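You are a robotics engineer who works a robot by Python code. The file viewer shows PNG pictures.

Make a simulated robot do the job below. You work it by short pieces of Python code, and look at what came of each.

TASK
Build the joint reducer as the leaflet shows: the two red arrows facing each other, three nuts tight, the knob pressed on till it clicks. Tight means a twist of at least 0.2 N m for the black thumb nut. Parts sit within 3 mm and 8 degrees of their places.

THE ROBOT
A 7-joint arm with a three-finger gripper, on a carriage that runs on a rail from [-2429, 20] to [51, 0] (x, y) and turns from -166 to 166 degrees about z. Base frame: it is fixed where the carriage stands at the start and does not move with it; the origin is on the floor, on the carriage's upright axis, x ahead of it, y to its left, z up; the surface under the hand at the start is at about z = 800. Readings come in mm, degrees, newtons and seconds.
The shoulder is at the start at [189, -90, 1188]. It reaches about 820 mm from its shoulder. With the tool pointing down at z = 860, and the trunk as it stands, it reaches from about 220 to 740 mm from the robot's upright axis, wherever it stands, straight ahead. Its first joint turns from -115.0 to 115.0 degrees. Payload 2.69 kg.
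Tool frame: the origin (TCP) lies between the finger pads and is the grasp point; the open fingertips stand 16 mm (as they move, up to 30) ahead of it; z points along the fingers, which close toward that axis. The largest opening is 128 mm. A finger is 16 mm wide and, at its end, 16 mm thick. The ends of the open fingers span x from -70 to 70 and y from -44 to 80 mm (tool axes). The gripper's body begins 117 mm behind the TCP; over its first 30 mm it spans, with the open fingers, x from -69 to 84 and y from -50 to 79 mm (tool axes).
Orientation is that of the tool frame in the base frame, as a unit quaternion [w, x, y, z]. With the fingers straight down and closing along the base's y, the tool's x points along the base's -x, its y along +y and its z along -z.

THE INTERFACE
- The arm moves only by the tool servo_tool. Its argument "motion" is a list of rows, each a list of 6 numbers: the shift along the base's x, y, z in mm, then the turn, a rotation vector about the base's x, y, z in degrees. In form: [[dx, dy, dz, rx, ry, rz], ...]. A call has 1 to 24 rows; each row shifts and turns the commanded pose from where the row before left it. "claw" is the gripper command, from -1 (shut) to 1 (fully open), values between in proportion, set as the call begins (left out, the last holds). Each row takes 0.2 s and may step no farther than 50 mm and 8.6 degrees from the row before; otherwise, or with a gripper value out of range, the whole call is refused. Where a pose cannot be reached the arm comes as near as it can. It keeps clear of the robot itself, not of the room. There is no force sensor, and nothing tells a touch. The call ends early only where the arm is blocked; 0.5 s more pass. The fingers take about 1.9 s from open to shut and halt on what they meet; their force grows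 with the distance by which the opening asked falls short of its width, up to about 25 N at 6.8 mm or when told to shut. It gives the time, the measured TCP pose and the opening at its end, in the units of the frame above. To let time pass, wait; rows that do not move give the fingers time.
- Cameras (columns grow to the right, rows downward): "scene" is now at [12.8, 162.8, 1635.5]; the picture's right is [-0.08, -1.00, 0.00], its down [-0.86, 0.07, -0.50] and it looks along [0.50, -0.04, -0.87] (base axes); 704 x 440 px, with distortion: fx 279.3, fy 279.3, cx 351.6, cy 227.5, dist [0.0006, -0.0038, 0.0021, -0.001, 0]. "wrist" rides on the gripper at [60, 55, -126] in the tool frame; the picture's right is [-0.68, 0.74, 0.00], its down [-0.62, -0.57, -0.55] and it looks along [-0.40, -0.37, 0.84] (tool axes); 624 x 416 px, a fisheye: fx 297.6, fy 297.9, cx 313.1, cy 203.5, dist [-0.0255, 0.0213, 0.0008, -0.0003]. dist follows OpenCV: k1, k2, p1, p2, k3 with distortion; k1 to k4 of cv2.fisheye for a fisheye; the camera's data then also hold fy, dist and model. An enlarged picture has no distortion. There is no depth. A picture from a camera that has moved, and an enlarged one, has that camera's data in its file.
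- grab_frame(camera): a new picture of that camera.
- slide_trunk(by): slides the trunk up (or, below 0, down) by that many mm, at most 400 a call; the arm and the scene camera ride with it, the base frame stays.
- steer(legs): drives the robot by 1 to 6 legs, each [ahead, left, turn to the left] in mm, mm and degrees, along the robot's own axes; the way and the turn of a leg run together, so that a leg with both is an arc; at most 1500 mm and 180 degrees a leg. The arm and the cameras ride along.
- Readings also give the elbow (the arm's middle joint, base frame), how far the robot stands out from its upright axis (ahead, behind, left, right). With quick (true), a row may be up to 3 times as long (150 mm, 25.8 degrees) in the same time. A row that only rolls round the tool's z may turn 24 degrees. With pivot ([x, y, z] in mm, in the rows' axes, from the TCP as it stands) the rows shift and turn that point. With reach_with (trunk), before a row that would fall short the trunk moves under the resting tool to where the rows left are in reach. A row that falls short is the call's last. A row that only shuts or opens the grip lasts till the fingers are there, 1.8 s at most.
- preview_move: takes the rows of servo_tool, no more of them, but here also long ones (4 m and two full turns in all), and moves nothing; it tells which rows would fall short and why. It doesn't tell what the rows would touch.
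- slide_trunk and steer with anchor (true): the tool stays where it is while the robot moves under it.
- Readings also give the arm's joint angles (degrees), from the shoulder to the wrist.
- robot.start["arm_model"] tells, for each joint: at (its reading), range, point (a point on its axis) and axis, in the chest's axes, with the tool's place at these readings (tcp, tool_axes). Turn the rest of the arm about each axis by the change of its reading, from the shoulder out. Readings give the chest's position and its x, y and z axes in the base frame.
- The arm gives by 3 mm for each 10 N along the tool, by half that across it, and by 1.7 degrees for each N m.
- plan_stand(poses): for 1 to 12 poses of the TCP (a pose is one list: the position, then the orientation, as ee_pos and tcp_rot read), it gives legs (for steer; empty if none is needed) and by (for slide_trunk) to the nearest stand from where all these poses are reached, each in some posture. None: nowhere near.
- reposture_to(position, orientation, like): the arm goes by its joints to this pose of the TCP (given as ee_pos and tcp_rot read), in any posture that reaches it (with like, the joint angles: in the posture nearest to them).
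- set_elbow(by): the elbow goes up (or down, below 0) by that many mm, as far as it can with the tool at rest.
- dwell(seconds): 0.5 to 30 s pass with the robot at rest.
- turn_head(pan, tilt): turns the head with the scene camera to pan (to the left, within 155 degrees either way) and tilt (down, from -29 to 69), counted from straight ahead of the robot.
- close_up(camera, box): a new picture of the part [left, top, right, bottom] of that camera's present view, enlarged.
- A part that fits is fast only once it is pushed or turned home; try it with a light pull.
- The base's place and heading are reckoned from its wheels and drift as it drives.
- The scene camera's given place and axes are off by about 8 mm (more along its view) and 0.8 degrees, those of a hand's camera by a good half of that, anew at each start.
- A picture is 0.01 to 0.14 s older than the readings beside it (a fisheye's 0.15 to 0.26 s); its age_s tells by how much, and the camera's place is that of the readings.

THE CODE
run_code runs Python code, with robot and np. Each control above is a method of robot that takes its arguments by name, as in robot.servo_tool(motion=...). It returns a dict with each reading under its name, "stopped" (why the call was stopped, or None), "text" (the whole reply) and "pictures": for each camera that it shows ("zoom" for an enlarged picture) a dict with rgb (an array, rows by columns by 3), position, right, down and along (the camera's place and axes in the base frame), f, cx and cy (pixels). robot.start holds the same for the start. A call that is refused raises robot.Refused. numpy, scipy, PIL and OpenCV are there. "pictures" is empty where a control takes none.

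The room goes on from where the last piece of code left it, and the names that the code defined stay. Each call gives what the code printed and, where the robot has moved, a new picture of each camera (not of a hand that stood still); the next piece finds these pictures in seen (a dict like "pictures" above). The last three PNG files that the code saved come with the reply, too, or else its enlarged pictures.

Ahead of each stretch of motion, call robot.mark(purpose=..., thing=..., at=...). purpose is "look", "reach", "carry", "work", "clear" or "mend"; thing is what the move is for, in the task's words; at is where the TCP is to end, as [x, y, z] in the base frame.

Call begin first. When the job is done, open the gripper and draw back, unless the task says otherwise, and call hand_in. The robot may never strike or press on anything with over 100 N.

Request:
begin()

```text
The code runs in /workdir/runs/start0.
time: 0.0
ee_pos: [561.3, -188.2, 1072.0]
tcp_rot: [0.0, 0.0, 1.0, 0.0]
gripper_width: 127.8
joint angles: [34.8, -19.9, 28.5, 93.0, -18.9, 68.8, -33.8]
elbow: [350.7, -132.2, 1443.6]
trunk travel left (down, up): [-825.0, 165.0]
robot x, y, heading: [1.1, -2.9, -0.1]
stands out: [641.0, 2640.0, 222.0, 247.0]
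chest position: [0.5, 0.3, 1207.3]
chest axes: [[1.0, 0.0, 0.0], [0.0, 1.0, 0.0], [0.0, 0.0, 1.0]]
head pan, tilt: [-4.7, 60.1]
at 0 s; pictures: scene, wrist
```

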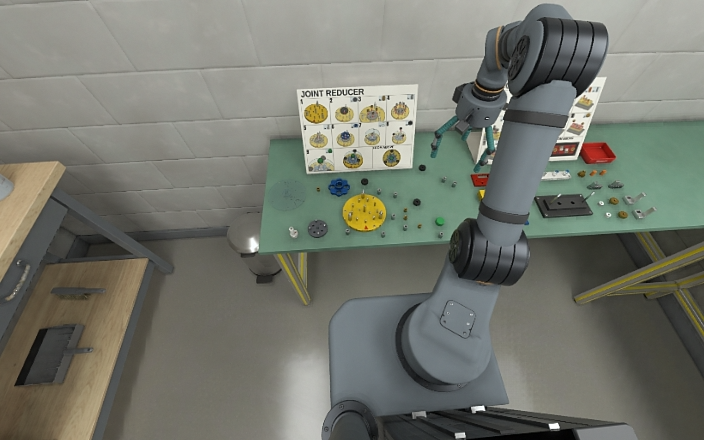

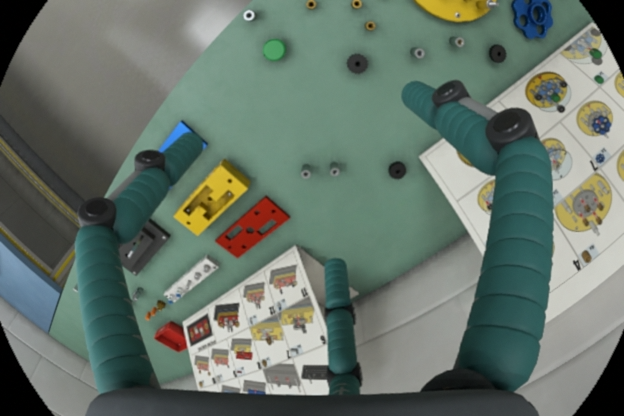

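```python
from PIL import Image
import cv2
def save(p,name,scale=1):
    im=Image.fromarray(p['rgb'].astype(np.uint8))
    if scale!=1: im=im.resize((int(im.width*scale),int(im.height*scale)),Image.LANCZOS)
    im.save(name)
print(robot.start.keys())
print(robot.start['arm_model'])
r=robot.close_up(camera='scene',box=[292,80,424,178])
print(r['text']); print({k:(v if k!='rgb' else v.shape) for k,v in r['pictures']['zoom'].items()})
save(r['pictures']['zoom'],'a.png')
r=robot.close_up(camera='scene',box=[270,155,470,255])
save(r['pictures']['zoom'],'b.png')
```

```text
dict_keys(['stopped', 'text', 'time', 'ee_pos', 'tcp_rot', 'gripper_width', 'joint angles', 'elbow', 'trunk travel left (down, up)', 'robot x, y, heading', 'stands out', 'chest position', 'chest axes', 'head pan, tilt', 'pictures', 'arm_model'])
{'at': [34.76, -19.87, 28.47, 92.97, -18.89, 68.78, -33.78], 'range': [[-112.0, 112.0], [-135.0, 135.0], [-18.0, 155.0], [2.0, 147.0], [-164.0, 164.0], [-164.0, 164.0], [-172.0, 172.0]], 'point': [[60.0, 0.0, -100.0], [189.0, -89.5, -20.0], [189.0, -89.5, 0.0], [351.1, -132.6, 235.7], [430.3, -153.7, 226.8], [561.0, -188.4, 144.1], [561.0, -188.4, 74.1]], 'axis': [[0.0, 0.0, -1.0], [0.0, 0.0, -1.0], [0.257, 0.9664, 0.0], [0.257, 0.9664, 0.0], [0.8245, -0.2192, -0.5217], [0.4815, 0.7197, -0.5001], [-0.0001, 0.0001, -1.0]], 'slides': [False, False, False, False, False, False, False], 'tcp': [561.0, -188.4, -135.9], 'tool_axes': [[-1.0, 0.0002, 0.0001], [0.0002, 1.0, 0.0001], [-0.0001, 0.0001, -1.0]]}
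4.48 times; it has an f, cx and cy of its own
{'position': array([  12.8,  162.8, 1635.5]), 'right': array([-0.0813, -0.9967,  0.    ]), 'down': array([-0.8643,  0.0705, -0.4979]), 'along': array([ 0.4963, -0.0405, -0.8672]), 'f': 1251.4, 'cx': 322.6, 'cy': 663.7, 'age_s': 0.013, 'rgb': (442, 704, 3)}
at 0 s; pictures: a.png, b.png
```

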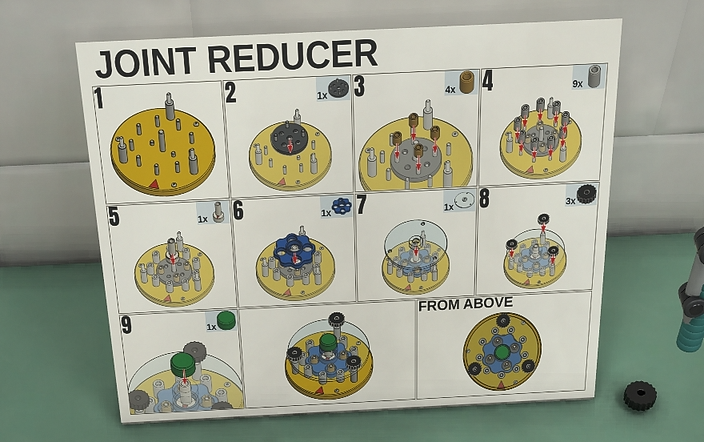

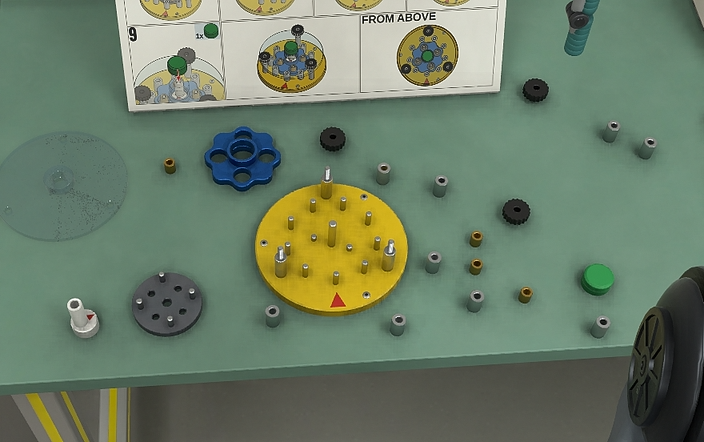

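```python
def zoom(cam,box,name=None,scale=1):
    r=robot.close_up(camera=cam,box=box); p=r['pictures']['zoom']
    if name: save(p,name,scale)
    return p
p=zoom('scene',[297,93,361,127],'a.png',2)
p=zoom('scene',[355,91,421,125],'b.png',2)
p=zoom('scene',[299,120,363,152],'c.png',2)
print(p['f'],p['rgb'].shape)
```

```text
3071.6 (442, 704, 3)
at 0 s; pictures: a.png, b.png, c.png
```

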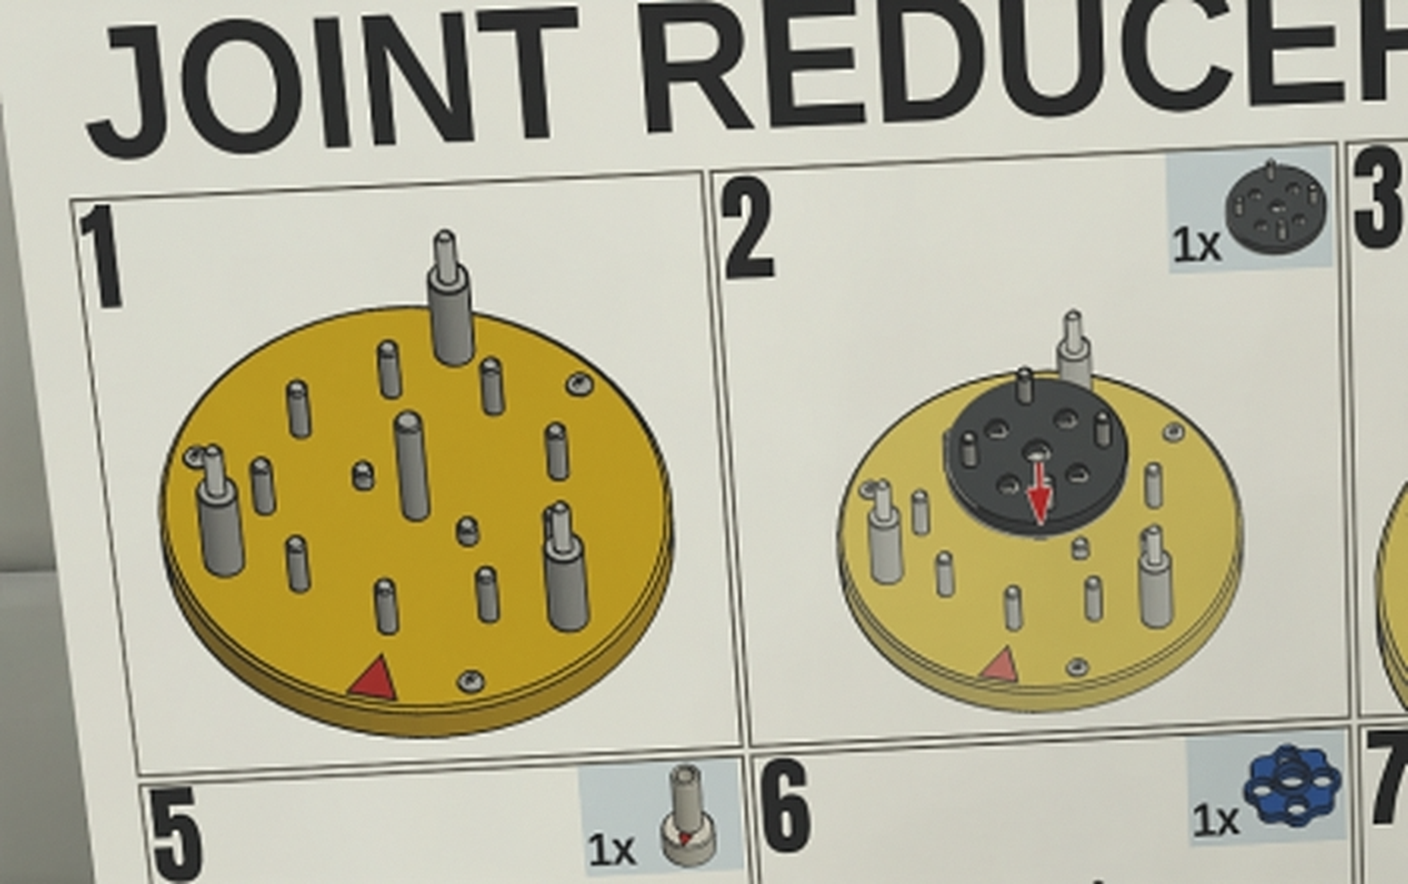

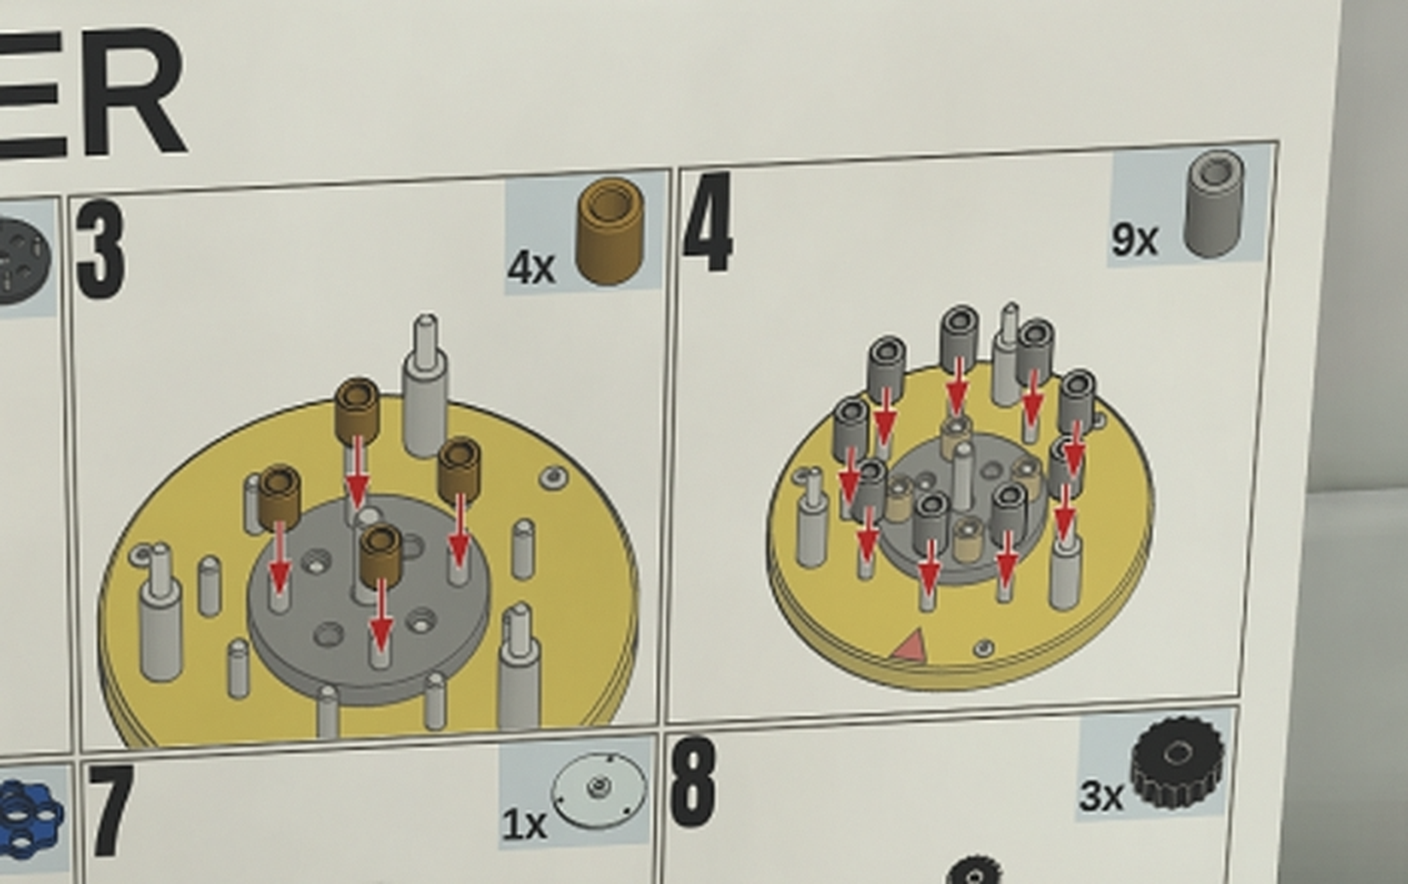

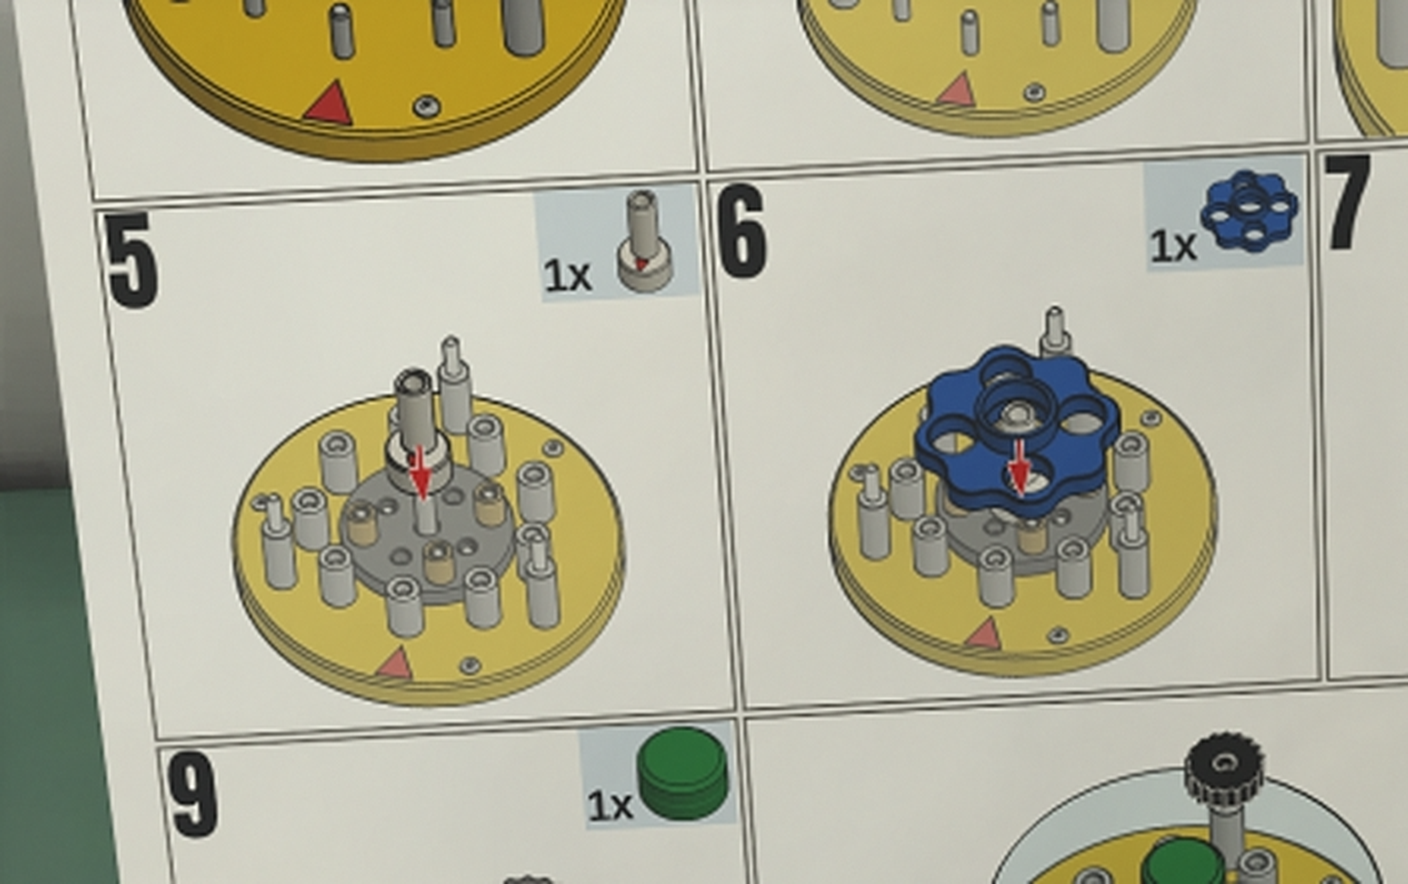

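```python
p=zoom('scene',[355,118,419,150],'a.png',2)
p=zoom('scene',[302,143,372,177],'b.png',2)
p=zoom('scene',[364,142,420,174],'c.png',2)
print(p['f'],p['rgb'].shape)
```

```text
3504.4 (442, 704, 3)
at 0 s; pictures: a.png, b.png, c.png
```

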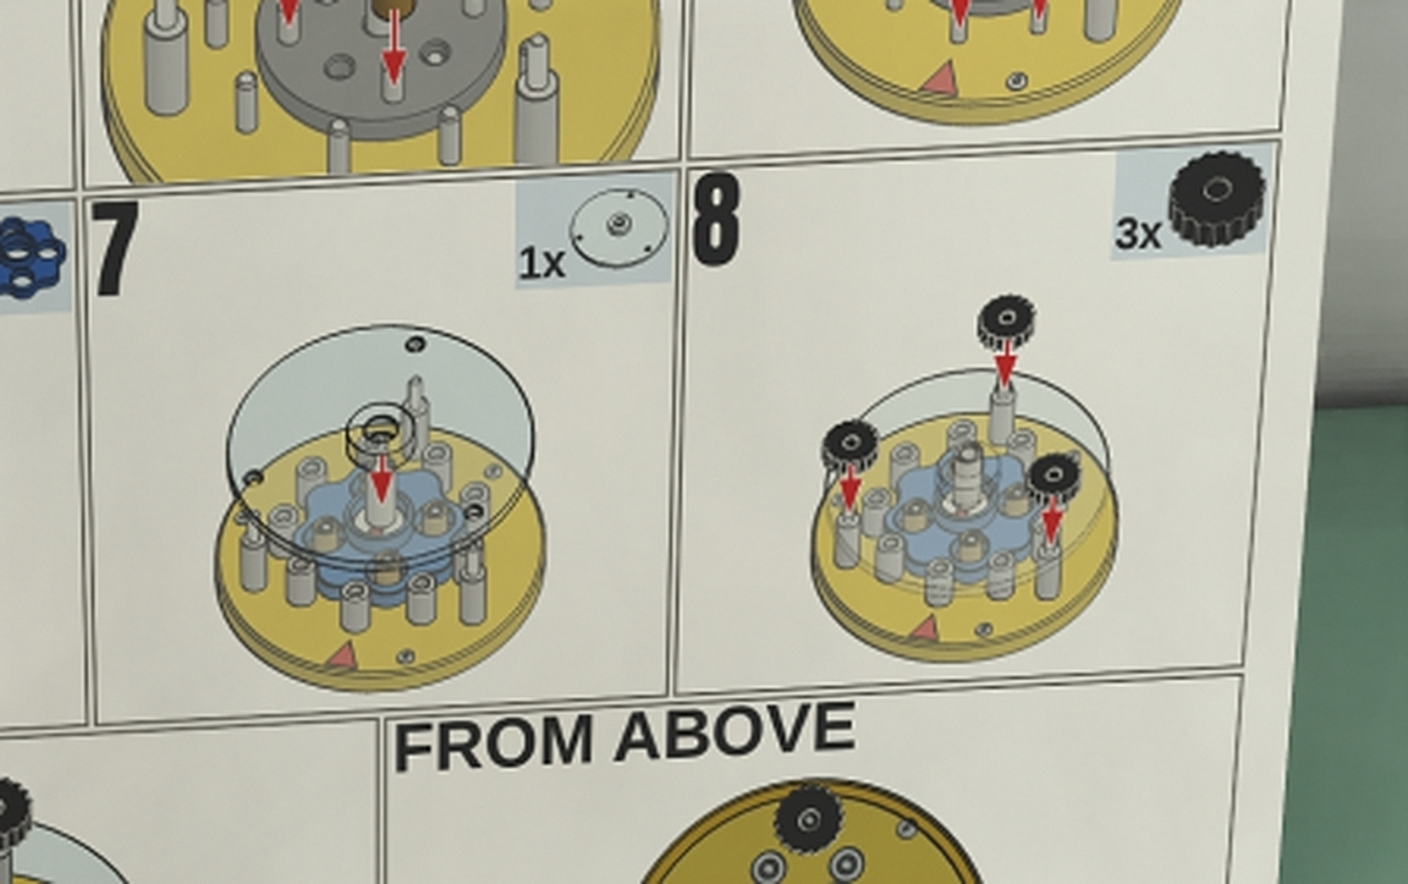

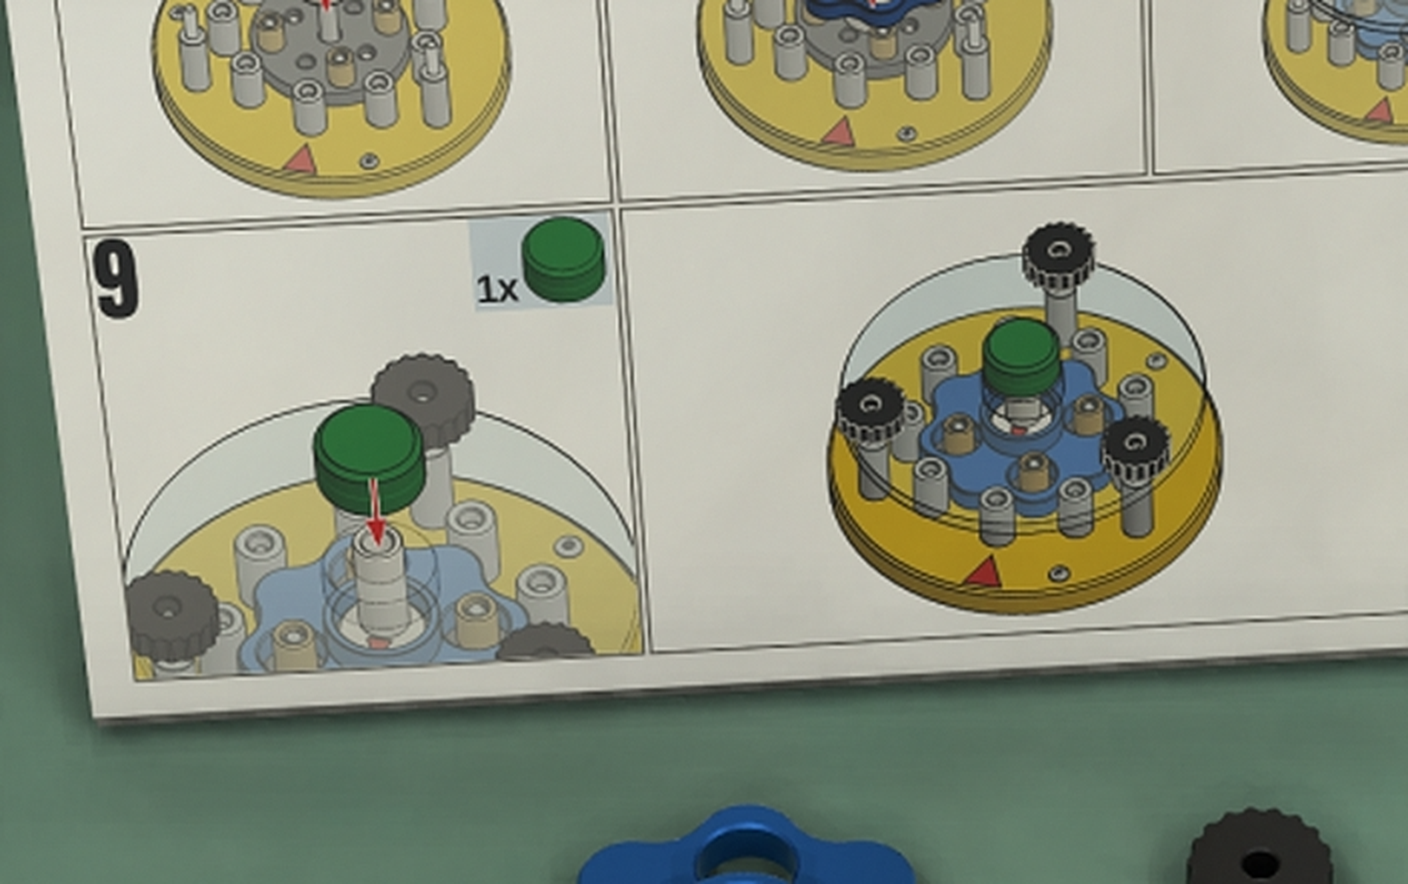

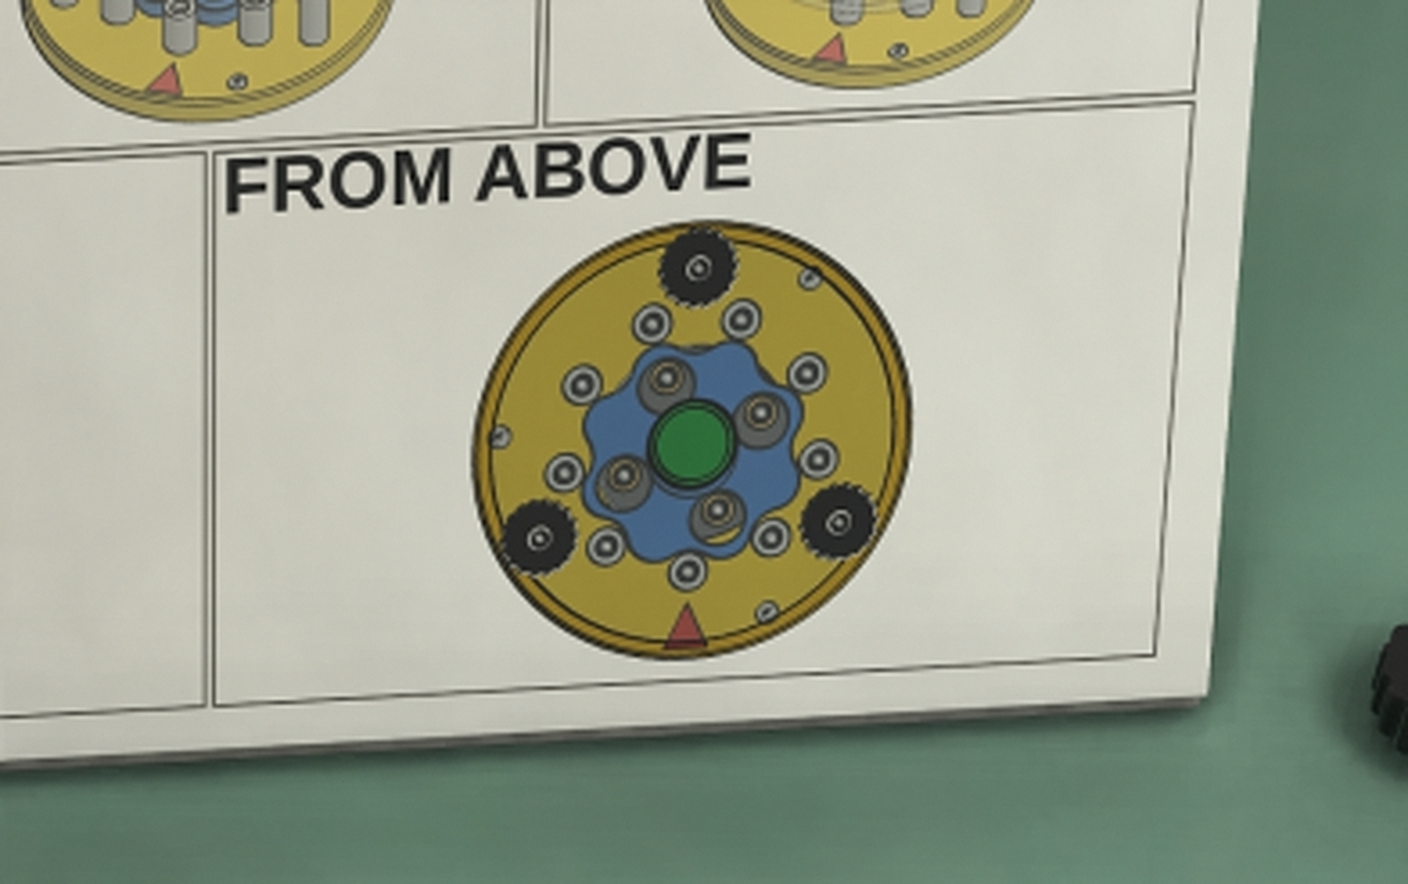

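```python
Z0={}
Z0['base']=zoom('scene',[332,190,398,234],'a.png',2)
Z0['left']=zoom('scene',[280,205,346,247],'b.png',2)
Z0['cover']=zoom('scene',[266,172,354,214],'c.png',2)
for k,p in Z0.items(): print(k,{k:(v if k!='rgb' else v.shape) for k,v in p.items()})
```

```text
base {'position': array([  12.8,  162.8, 1635.5]), 'right': array([-0.0813, -0.9967,  0.    ]), 'down': array([-0.8643,  0.0705, -0.4979]), 'along': array([ 0.4963, -0.0405, -0.8672]), 'f': 2798.1, 'cx': 217.2, 'cy': 376.1, 'age_s': 0.013, 'rgb': (442, 704, 3)}
left {'position': array([  12.8,  162.8, 1635.5]), 'right': array([-0.0813, -0.9967,  0.    ]), 'down': array([-0.8643,  0.0705, -0.4979]), 'along': array([ 0.4963, -0.0405, -0.8672]), 'f': 2935.4, 'cx': 757.3, 'cy': 236.5, 'age_s': 0.013, 'rgb': (442, 704, 3)}
cover {'position': array([  12.8,  162.8, 1635.5]), 'right': array([-0.0813, -0.9967,  0.    ]), 'down': array([-0.8643,  0.0705, -0.4979]), 'along': array([ 0.4963, -0.0405, -0.8672]), 'f': 2234.7, 'cx': 684.6, 'cy': 497.1, 'age_s': 0.013, 'rgb': (442, 704, 3)}
at 0 s; pictures: a.png, b.png, c.png
```

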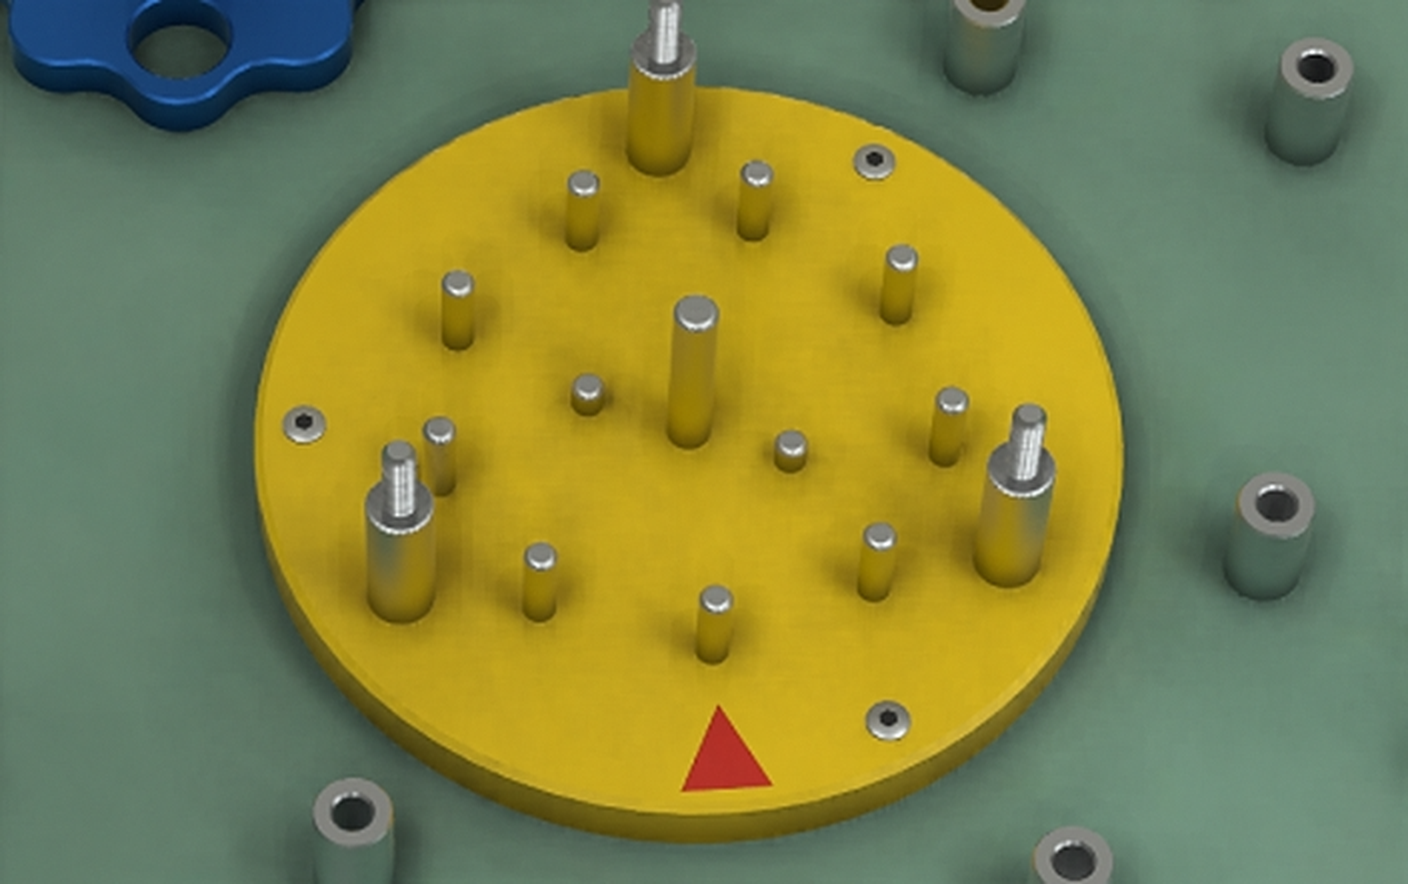

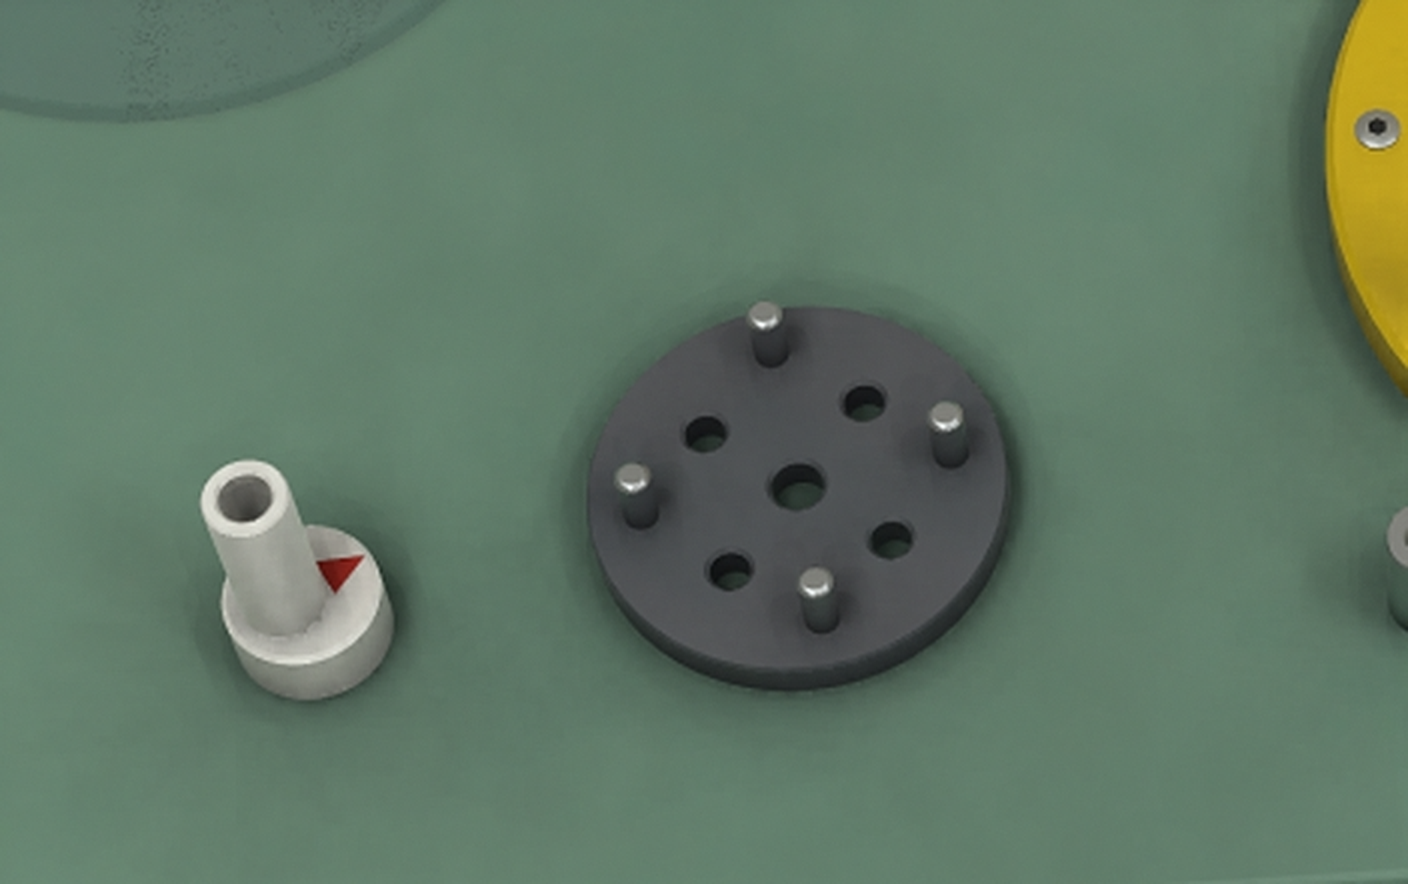

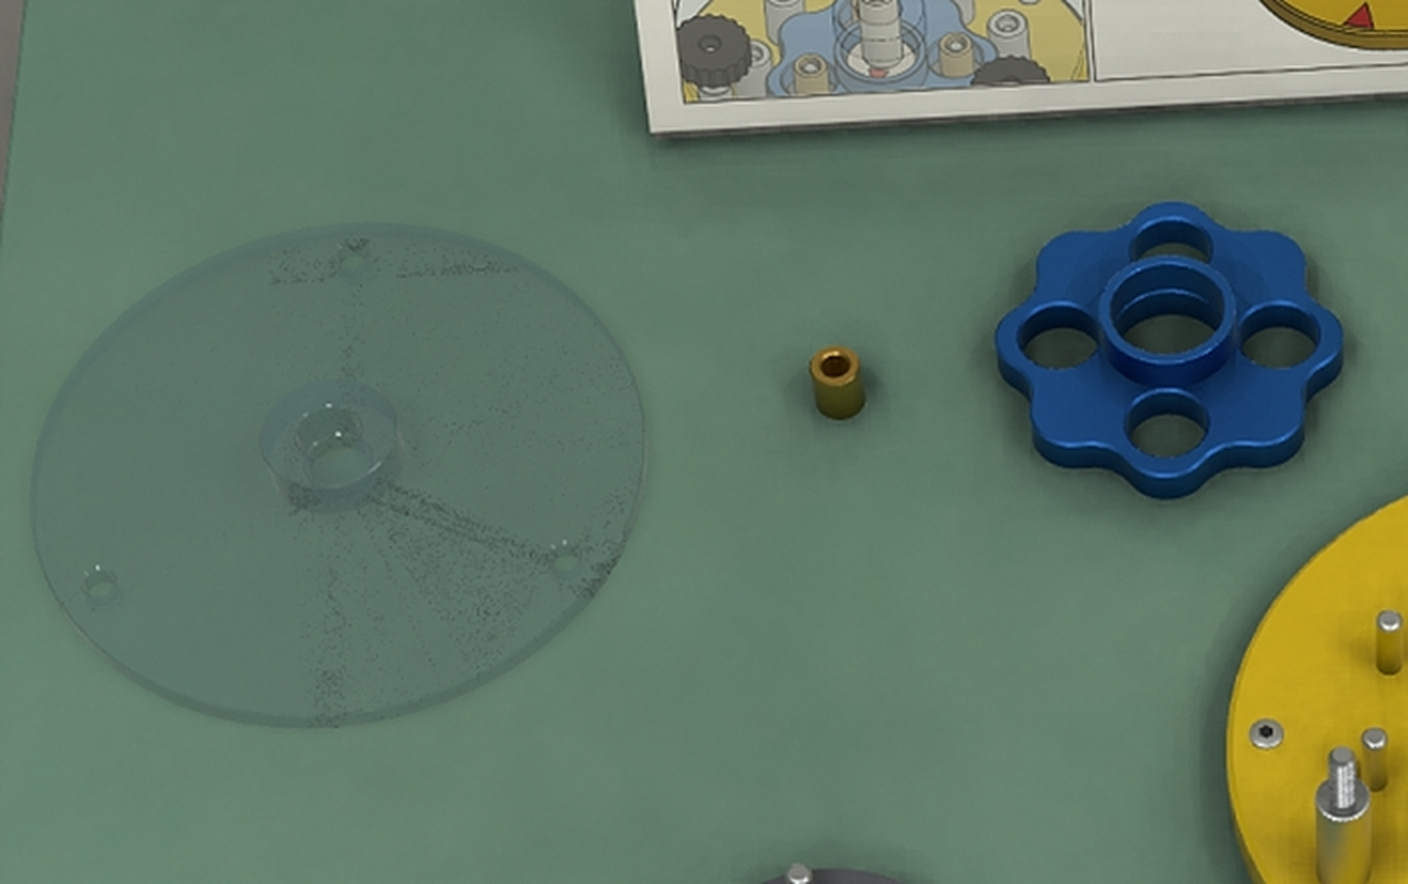

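```python
Z0['r1']=zoom('scene',[385,190,455,244],'a.png',2)
Z0['r2']=zoom('scene',[355,160,465,205],'b.png',2)
w=robot.grab_frame(camera='wrist')
W0=w['pictures']['wrist']; save(W0,'c.png',2)
print({k:(v if k!='rgb' else v.shape) for k,v in W0.items()})
print({k:(v if k!='rgb' else v.shape) for k,v in robot.start['pictures']['scene'].items()})
print(w['text'])
```

```text
{'position': array([ 501.2, -134. , 1197.9]), 'right': array([ 0.6757,  0.7371, -0.001 ]), 'down': array([ 0.6168, -0.5647,  0.5484]), 'along': array([ 0.4037, -0.3712, -0.8363]), 'f': 297.6, 'cx': 313.1, 'cy': 203.5, 'fy': 297.9, 'dist': array([-0.0255,  0.0213,  0.0008, -0.0003]), 'model': 'fisheye', 'age_s': 0.248, 'rgb': (416, 624, 3)}
{'position': array([  12.8,  162.8, 1635.5]), 'right': array([-0.0813, -0.9967,  0.    ]), 'down': array([-0.8643,  0.0705, -0.4979]), 'along': array([ 0.4963, -0.0405, -0.8672]), 'f': 279.3, 'cx': 351.6, 'cy': 227.5, 'fy': 279.3, 'dist': array([ 0.0006, -0.0038,  0.0021, -0.001 ,  0.    ]), 'model': 'radial', 'age_s': 0.013, 'rgb': (440, 704, 3)}
taken
at 0 s; pictures: a.png, b.png, c.png
```

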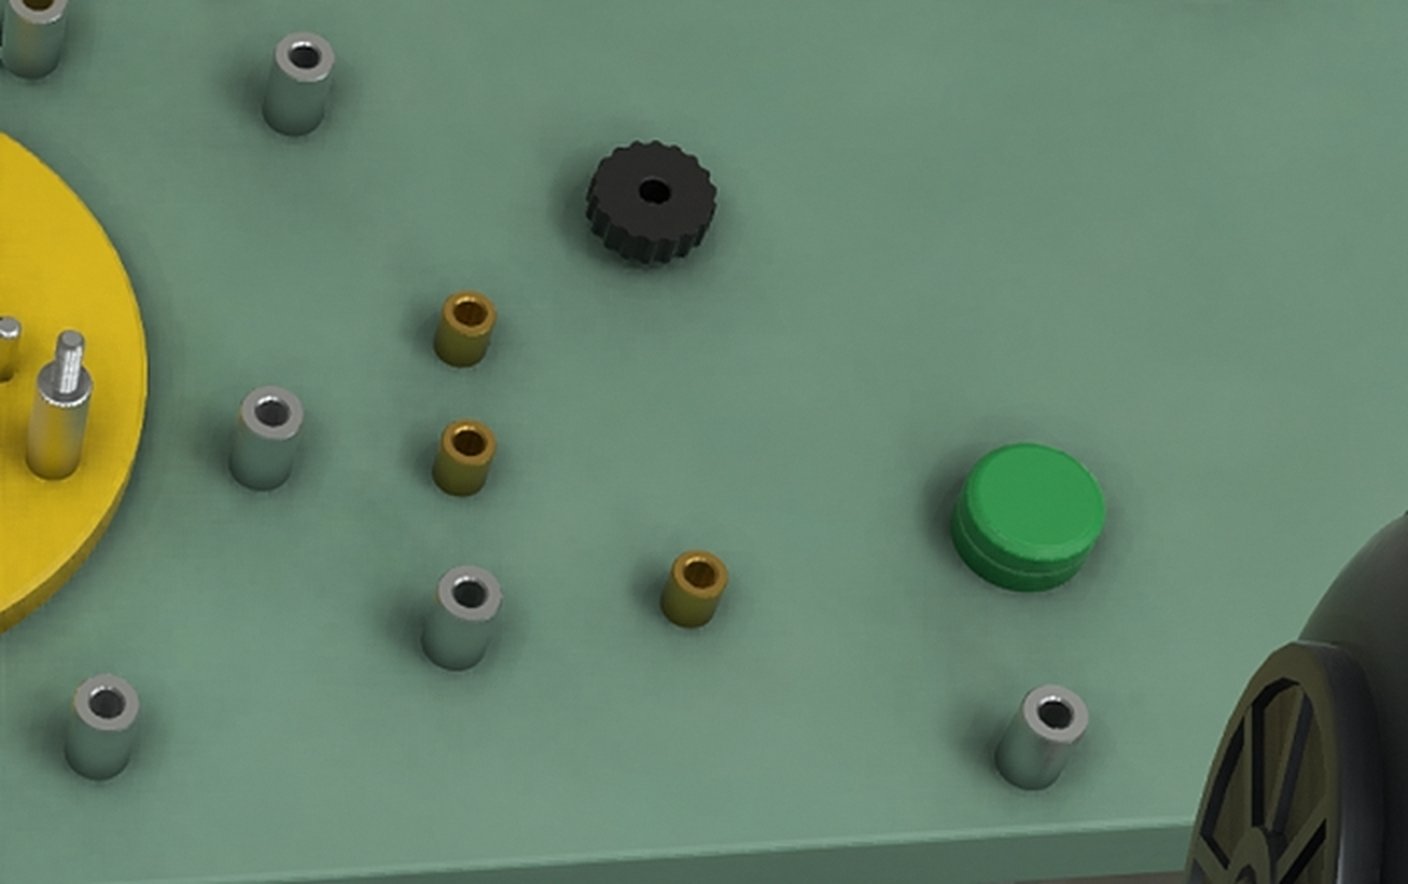

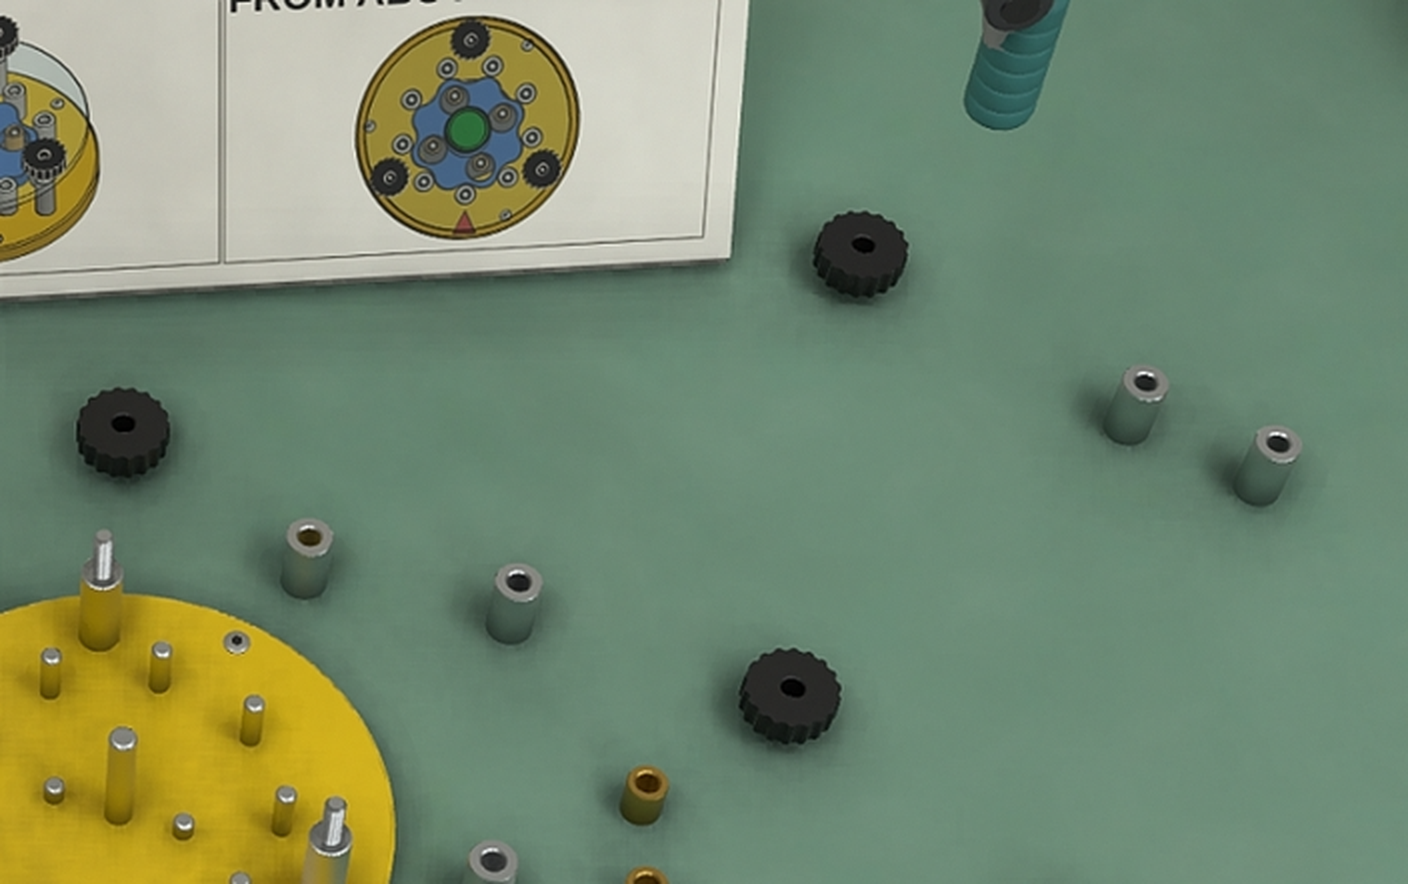

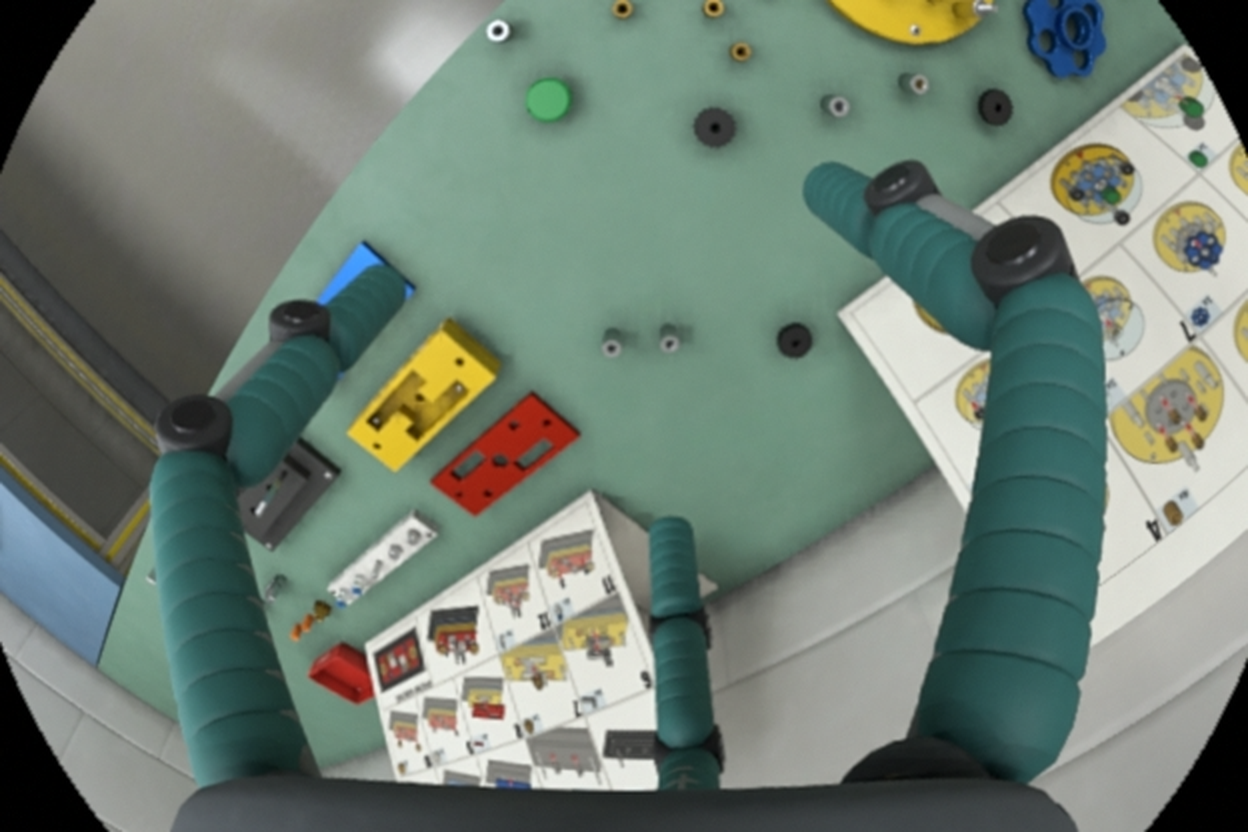

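```python
from scipy.spatial.transform import Rotation as Rot
from scipy.optimize import least_squares
np.set_printoptions(precision=2,suppress=True,linewidth=160)
def camR(p): return np.array([p['right'],p['down'],p['along']]).T
def ray(p,u,v,s=1):
    u=(u+0.5)/s-0.5; v=(v+0.5)/s-0.5
    if p.get('model')=='fisheye':
        K=np.array([[p['f'],0,p['cx']],[0,p['fy'],p['cy']],[0,0,1]])
        x,y=cv2.fisheye.undistortPoints(np.array([[[u,v]]],float),K,p['dist'])[0,0]
    elif p.get('model')=='radial':
        K=np.array([[p['f'],0,p['cx']],[0,p['fy'],p['cy']],[0,0,1]])
        x,y=cv2.undistortPoints(np.array([[[u,v]]],float),K,p['dist'])[0,0]
    else:
        x=(u-p['cx'])/p['f']; y=(v-p['cy'])/p['f']
    d=camR(p)@np.array([x,y,1.]); return d/np.linalg.norm(d)
def atz(p,u,v,z,s=1):
    d=ray(p,u,v,s); o=p['position']; return o+d*(z-o[2])/d[2]
def tri(obs):
    A=np.zeros((3,3));b=np.zeros(3)
    for o,d in obs:
        M=np.eye(3)-np.outer(d,d);A+=M;b+=M@o
    X=np.linalg.solve(A,b)
    return X,[np.linalg.norm(np.cross(X-o,d)) for o,d in obs]
def od(p,u,v,s=1): return (p['position'],ray(p,u,v,s))
def height(p,top,bot,z0,s=2):
    B=atz(p,*bot,z0,s); o,d=od(p,*top,s)
    t=((B-o)[:2]@d[:2])/(d[:2]@d[:2]); return B,(o+t*d)
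pairs=[('r1',(1053,713),(498,31)),('r1',(1035,502),(548,100)),('r1',(655,190),(715,127)),('r1',(469,312),(741,51)),('r2',(1146,382),(670,343)),('r2',(1278,442),(612,348)),('r2',(863,244),(795,341)),('r2',(123,423),(998,107)),('r2',(310,537),(919,84)),('r2',(518,581),(839,106))]
for k,a,b in pairs:
    X,e=tri([od(Z0[k],*a,2),od(W0,*b,2)]);print(k,X,np.array(e))
P=Z0['base']
for name,top,bot in [('center',(696,313),(689,429)),('pin0',(716,598),(712,649)),('pin',(458,282),(458,335)),('short',(588,386),(588,401)),('short2',(791,442),(790,458)),('postL',(399,508),(401,593)),('studL',(398,453),(401,593)),('postR',(1021,470),(1008,558)),('studR',(1029,417),(1008,558))]:
    print(name,height(P,top,bot,812))
print('base dia',atz(P,255,448,812,2),atz(P,1123,448,812,2),atz(P,689,87,812,2),atz(P,695,813,812,2))
print('base thick',height(P,(695,813),(693,843),800))
print('roller',height(P,(1276,504),(1262,565),800),atz(P,1238,504,825,2),atz(P,1314,504,825,2))
P=Z0['r1']
print('bush',height(P,(469,441),(461,471),800),atz(P,443,441,818,2),atz(P,496,441,818,2))
print('knob',height(P,(1035,502),(1024,527),800),atz(P,965,502,818,2),atz(P,1106,508,818,2))
print('nut',height(P,(655,190),(650,213),800),atz(P,590,190,812,2),atz(P,718,194,812,2))
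P=Z0['left']
print('carrier',atz(P,588,490,808,2),atz(P,1007,480,808,2),atz(P,797,486,808,2),height(P,(797,669),(799,691),800),height(P,(816,581),(821,617),808))
print('shaft',atz(P,308,580,812,2),atz(P,222,600,812,2),atz(P,385,590,812,2),height(P,(300,663),(308,699),800),height(P,(246,497),(290,600),812))
```

```text
r1 [ 431.02 -173.03  820.87] [2.07 2.07]
r1 [ 485.05 -184.16  813.46] [1.75 1.75]
r1 [ 568.9  -118.97  815.4 ] [1.62 1.62]
r1 [541.58 -73.25 813.43] [1.78 1.78]
r2 [ 662.99 -240.19  823.21] [0.85 0.85]
r2 [ 638.17 -273.    823.19] [0.96 0.96]
r2 [ 727.29 -171.5   816.22] [1.41 1.41]
r2 [677.72  58.92 814.8 ] [1.38 1.38]
r2 [627.57  10.54 820.42] [1.46 1.46]
r2 [606.96 -46.32 820.89] [1.65 1.65]
center (array([545.76,  74.56, 812.  ]), array([545.8 ,  74.79, 847.94]))
pin0 (array([500.67,  75.3 , 812.  ]), array([500.67,  75.35, 828.75]))
pin (array([568.86, 113.32, 812.  ]), array([568.87, 113.38, 828.46]))
short (array([553.05,  91.67, 812.  ]), array([553.07,  91.79, 816.75]))
short2 (array([538.3 ,  57.58, 812.  ]), array([538.32,  57.68, 817.11]))
postL (array([516.23, 127.59, 812.  ]), array([516.24, 127.78, 839.37]))
studL (array([516.23, 127.59, 812.  ]), array([516.25, 127.85, 856.37]))
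postR (array([514.77,  22.28, 812.  ]), array([514.85,  22.56, 840.04]))
studR (array([514.77,  22.28, 812.  ]), array([514.89,  22.7 , 856.26]))
base dia [547.99 150.75 812.  ] [535.63  -0.8  812.  ] [619.67  66.85 812.  ] [468.84  81.57 812.  ]
base thick (array([469.68,  81.34, 800.  ]), array([469.69,  81.42, 810.46]))
roller (array([517.02, -24.02, 800.  ]), array([517.07, -23.89, 819.9 ])) [514.44 -16.23 825.  ] [513.39 -29.21 825.  ]
bush (array([511.11, -66.82, 800.  ]), array([511.23, -66.55, 812.  ])) [508.05 -59.4  818.  ] [507.14 -70.57 818.  ]
knob (array([ 487.42, -184.3 ,  800.  ]), array([ 487.66, -183.96,  809.93])) [ 484.22 -165.93  818.  ] [ 480.37 -195.06  818.  ]
nut (array([ 574.4 , -120.68,  800.  ]), array([ 574.69, -120.11,  808.51])) [ 573.48 -104.66  812.  ] [ 570.13 -132.52  812.  ]
carrier [495.53 274.35 808.  ] [491.88 206.51 808.  ] [493.53 240.53 808.  ] (array([460.15, 241.75, 800.  ]), array([460.23, 241.29, 807.32])) (array([468.99, 237.2 , 808.  ]), array([469.06, 236.78, 819.79]))
shaft [480.21 318.54 812.  ] [477.66 332.16 812.  ] [477.37 306.23 812.  ] (array([465.1 , 320.36, 800.  ]), array([465.38, 319.56, 811.66])) (array([476.78, 321.33, 812.  ]), array([476.54, 322.02, 845.79]))
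at 0 s; pictures: none, as the robot has not moved
```

```python
Z0['hand']=zoom('scene',[410,90,530,180],'a.png',2)
Z0['wf1']=zoom('wrist',[390,60,570,180],'b.png',2)
Z0['wf3']=zoom('wrist',[260,240,420,400],'c.png',2)
for k in ['hand','wf1','wf3']: print(k,{k:(v if k!='rgb' else v.shape) for k,v in Z0[k].items()})
import time
```

```text
hand {'position': array([  12.8,  162.8, 1635.5]), 'right': array([-0.08, -1.  ,  0.  ]), 'down': array([-0.86,  0.07, -0.5 ]), 'along': array([ 0.5 , -0.04, -0.87]), 'f': 1356.7, 'cx': -225.9, 'cy': 672.7, 'age_s': 0.013, 'rgb': (442, 704, 3)}
wf1 {'position': array([ 501.2, -134. , 1197.9]), 'right': array([ 0.68,  0.74, -0.  ]), 'down': array([ 0.62, -0.56,  0.55]), 'along': array([ 0.4 , -0.37, -0.84]), 'f': 581.9, 'cx': -154.6, 'cy': 552.6, 'age_s': 0.248, 'rgb': (624, 624, 3)}
wf3 {'position': array([ 501.2, -134. , 1197.9]), 'right': array([ 0.68,  0.74, -0.  ]), 'down': array([ 0.62, -0.56,  0.55]), 'along': array([ 0.4 , -0.37, -0.84]), 'f': 884.5, 'cx': 207.1, 'cy': -109.6, 'age_s': 0.248, 'rgb': (624, 624, 3)}
at 0 s; pictures: a.png, b.png, c.png
```

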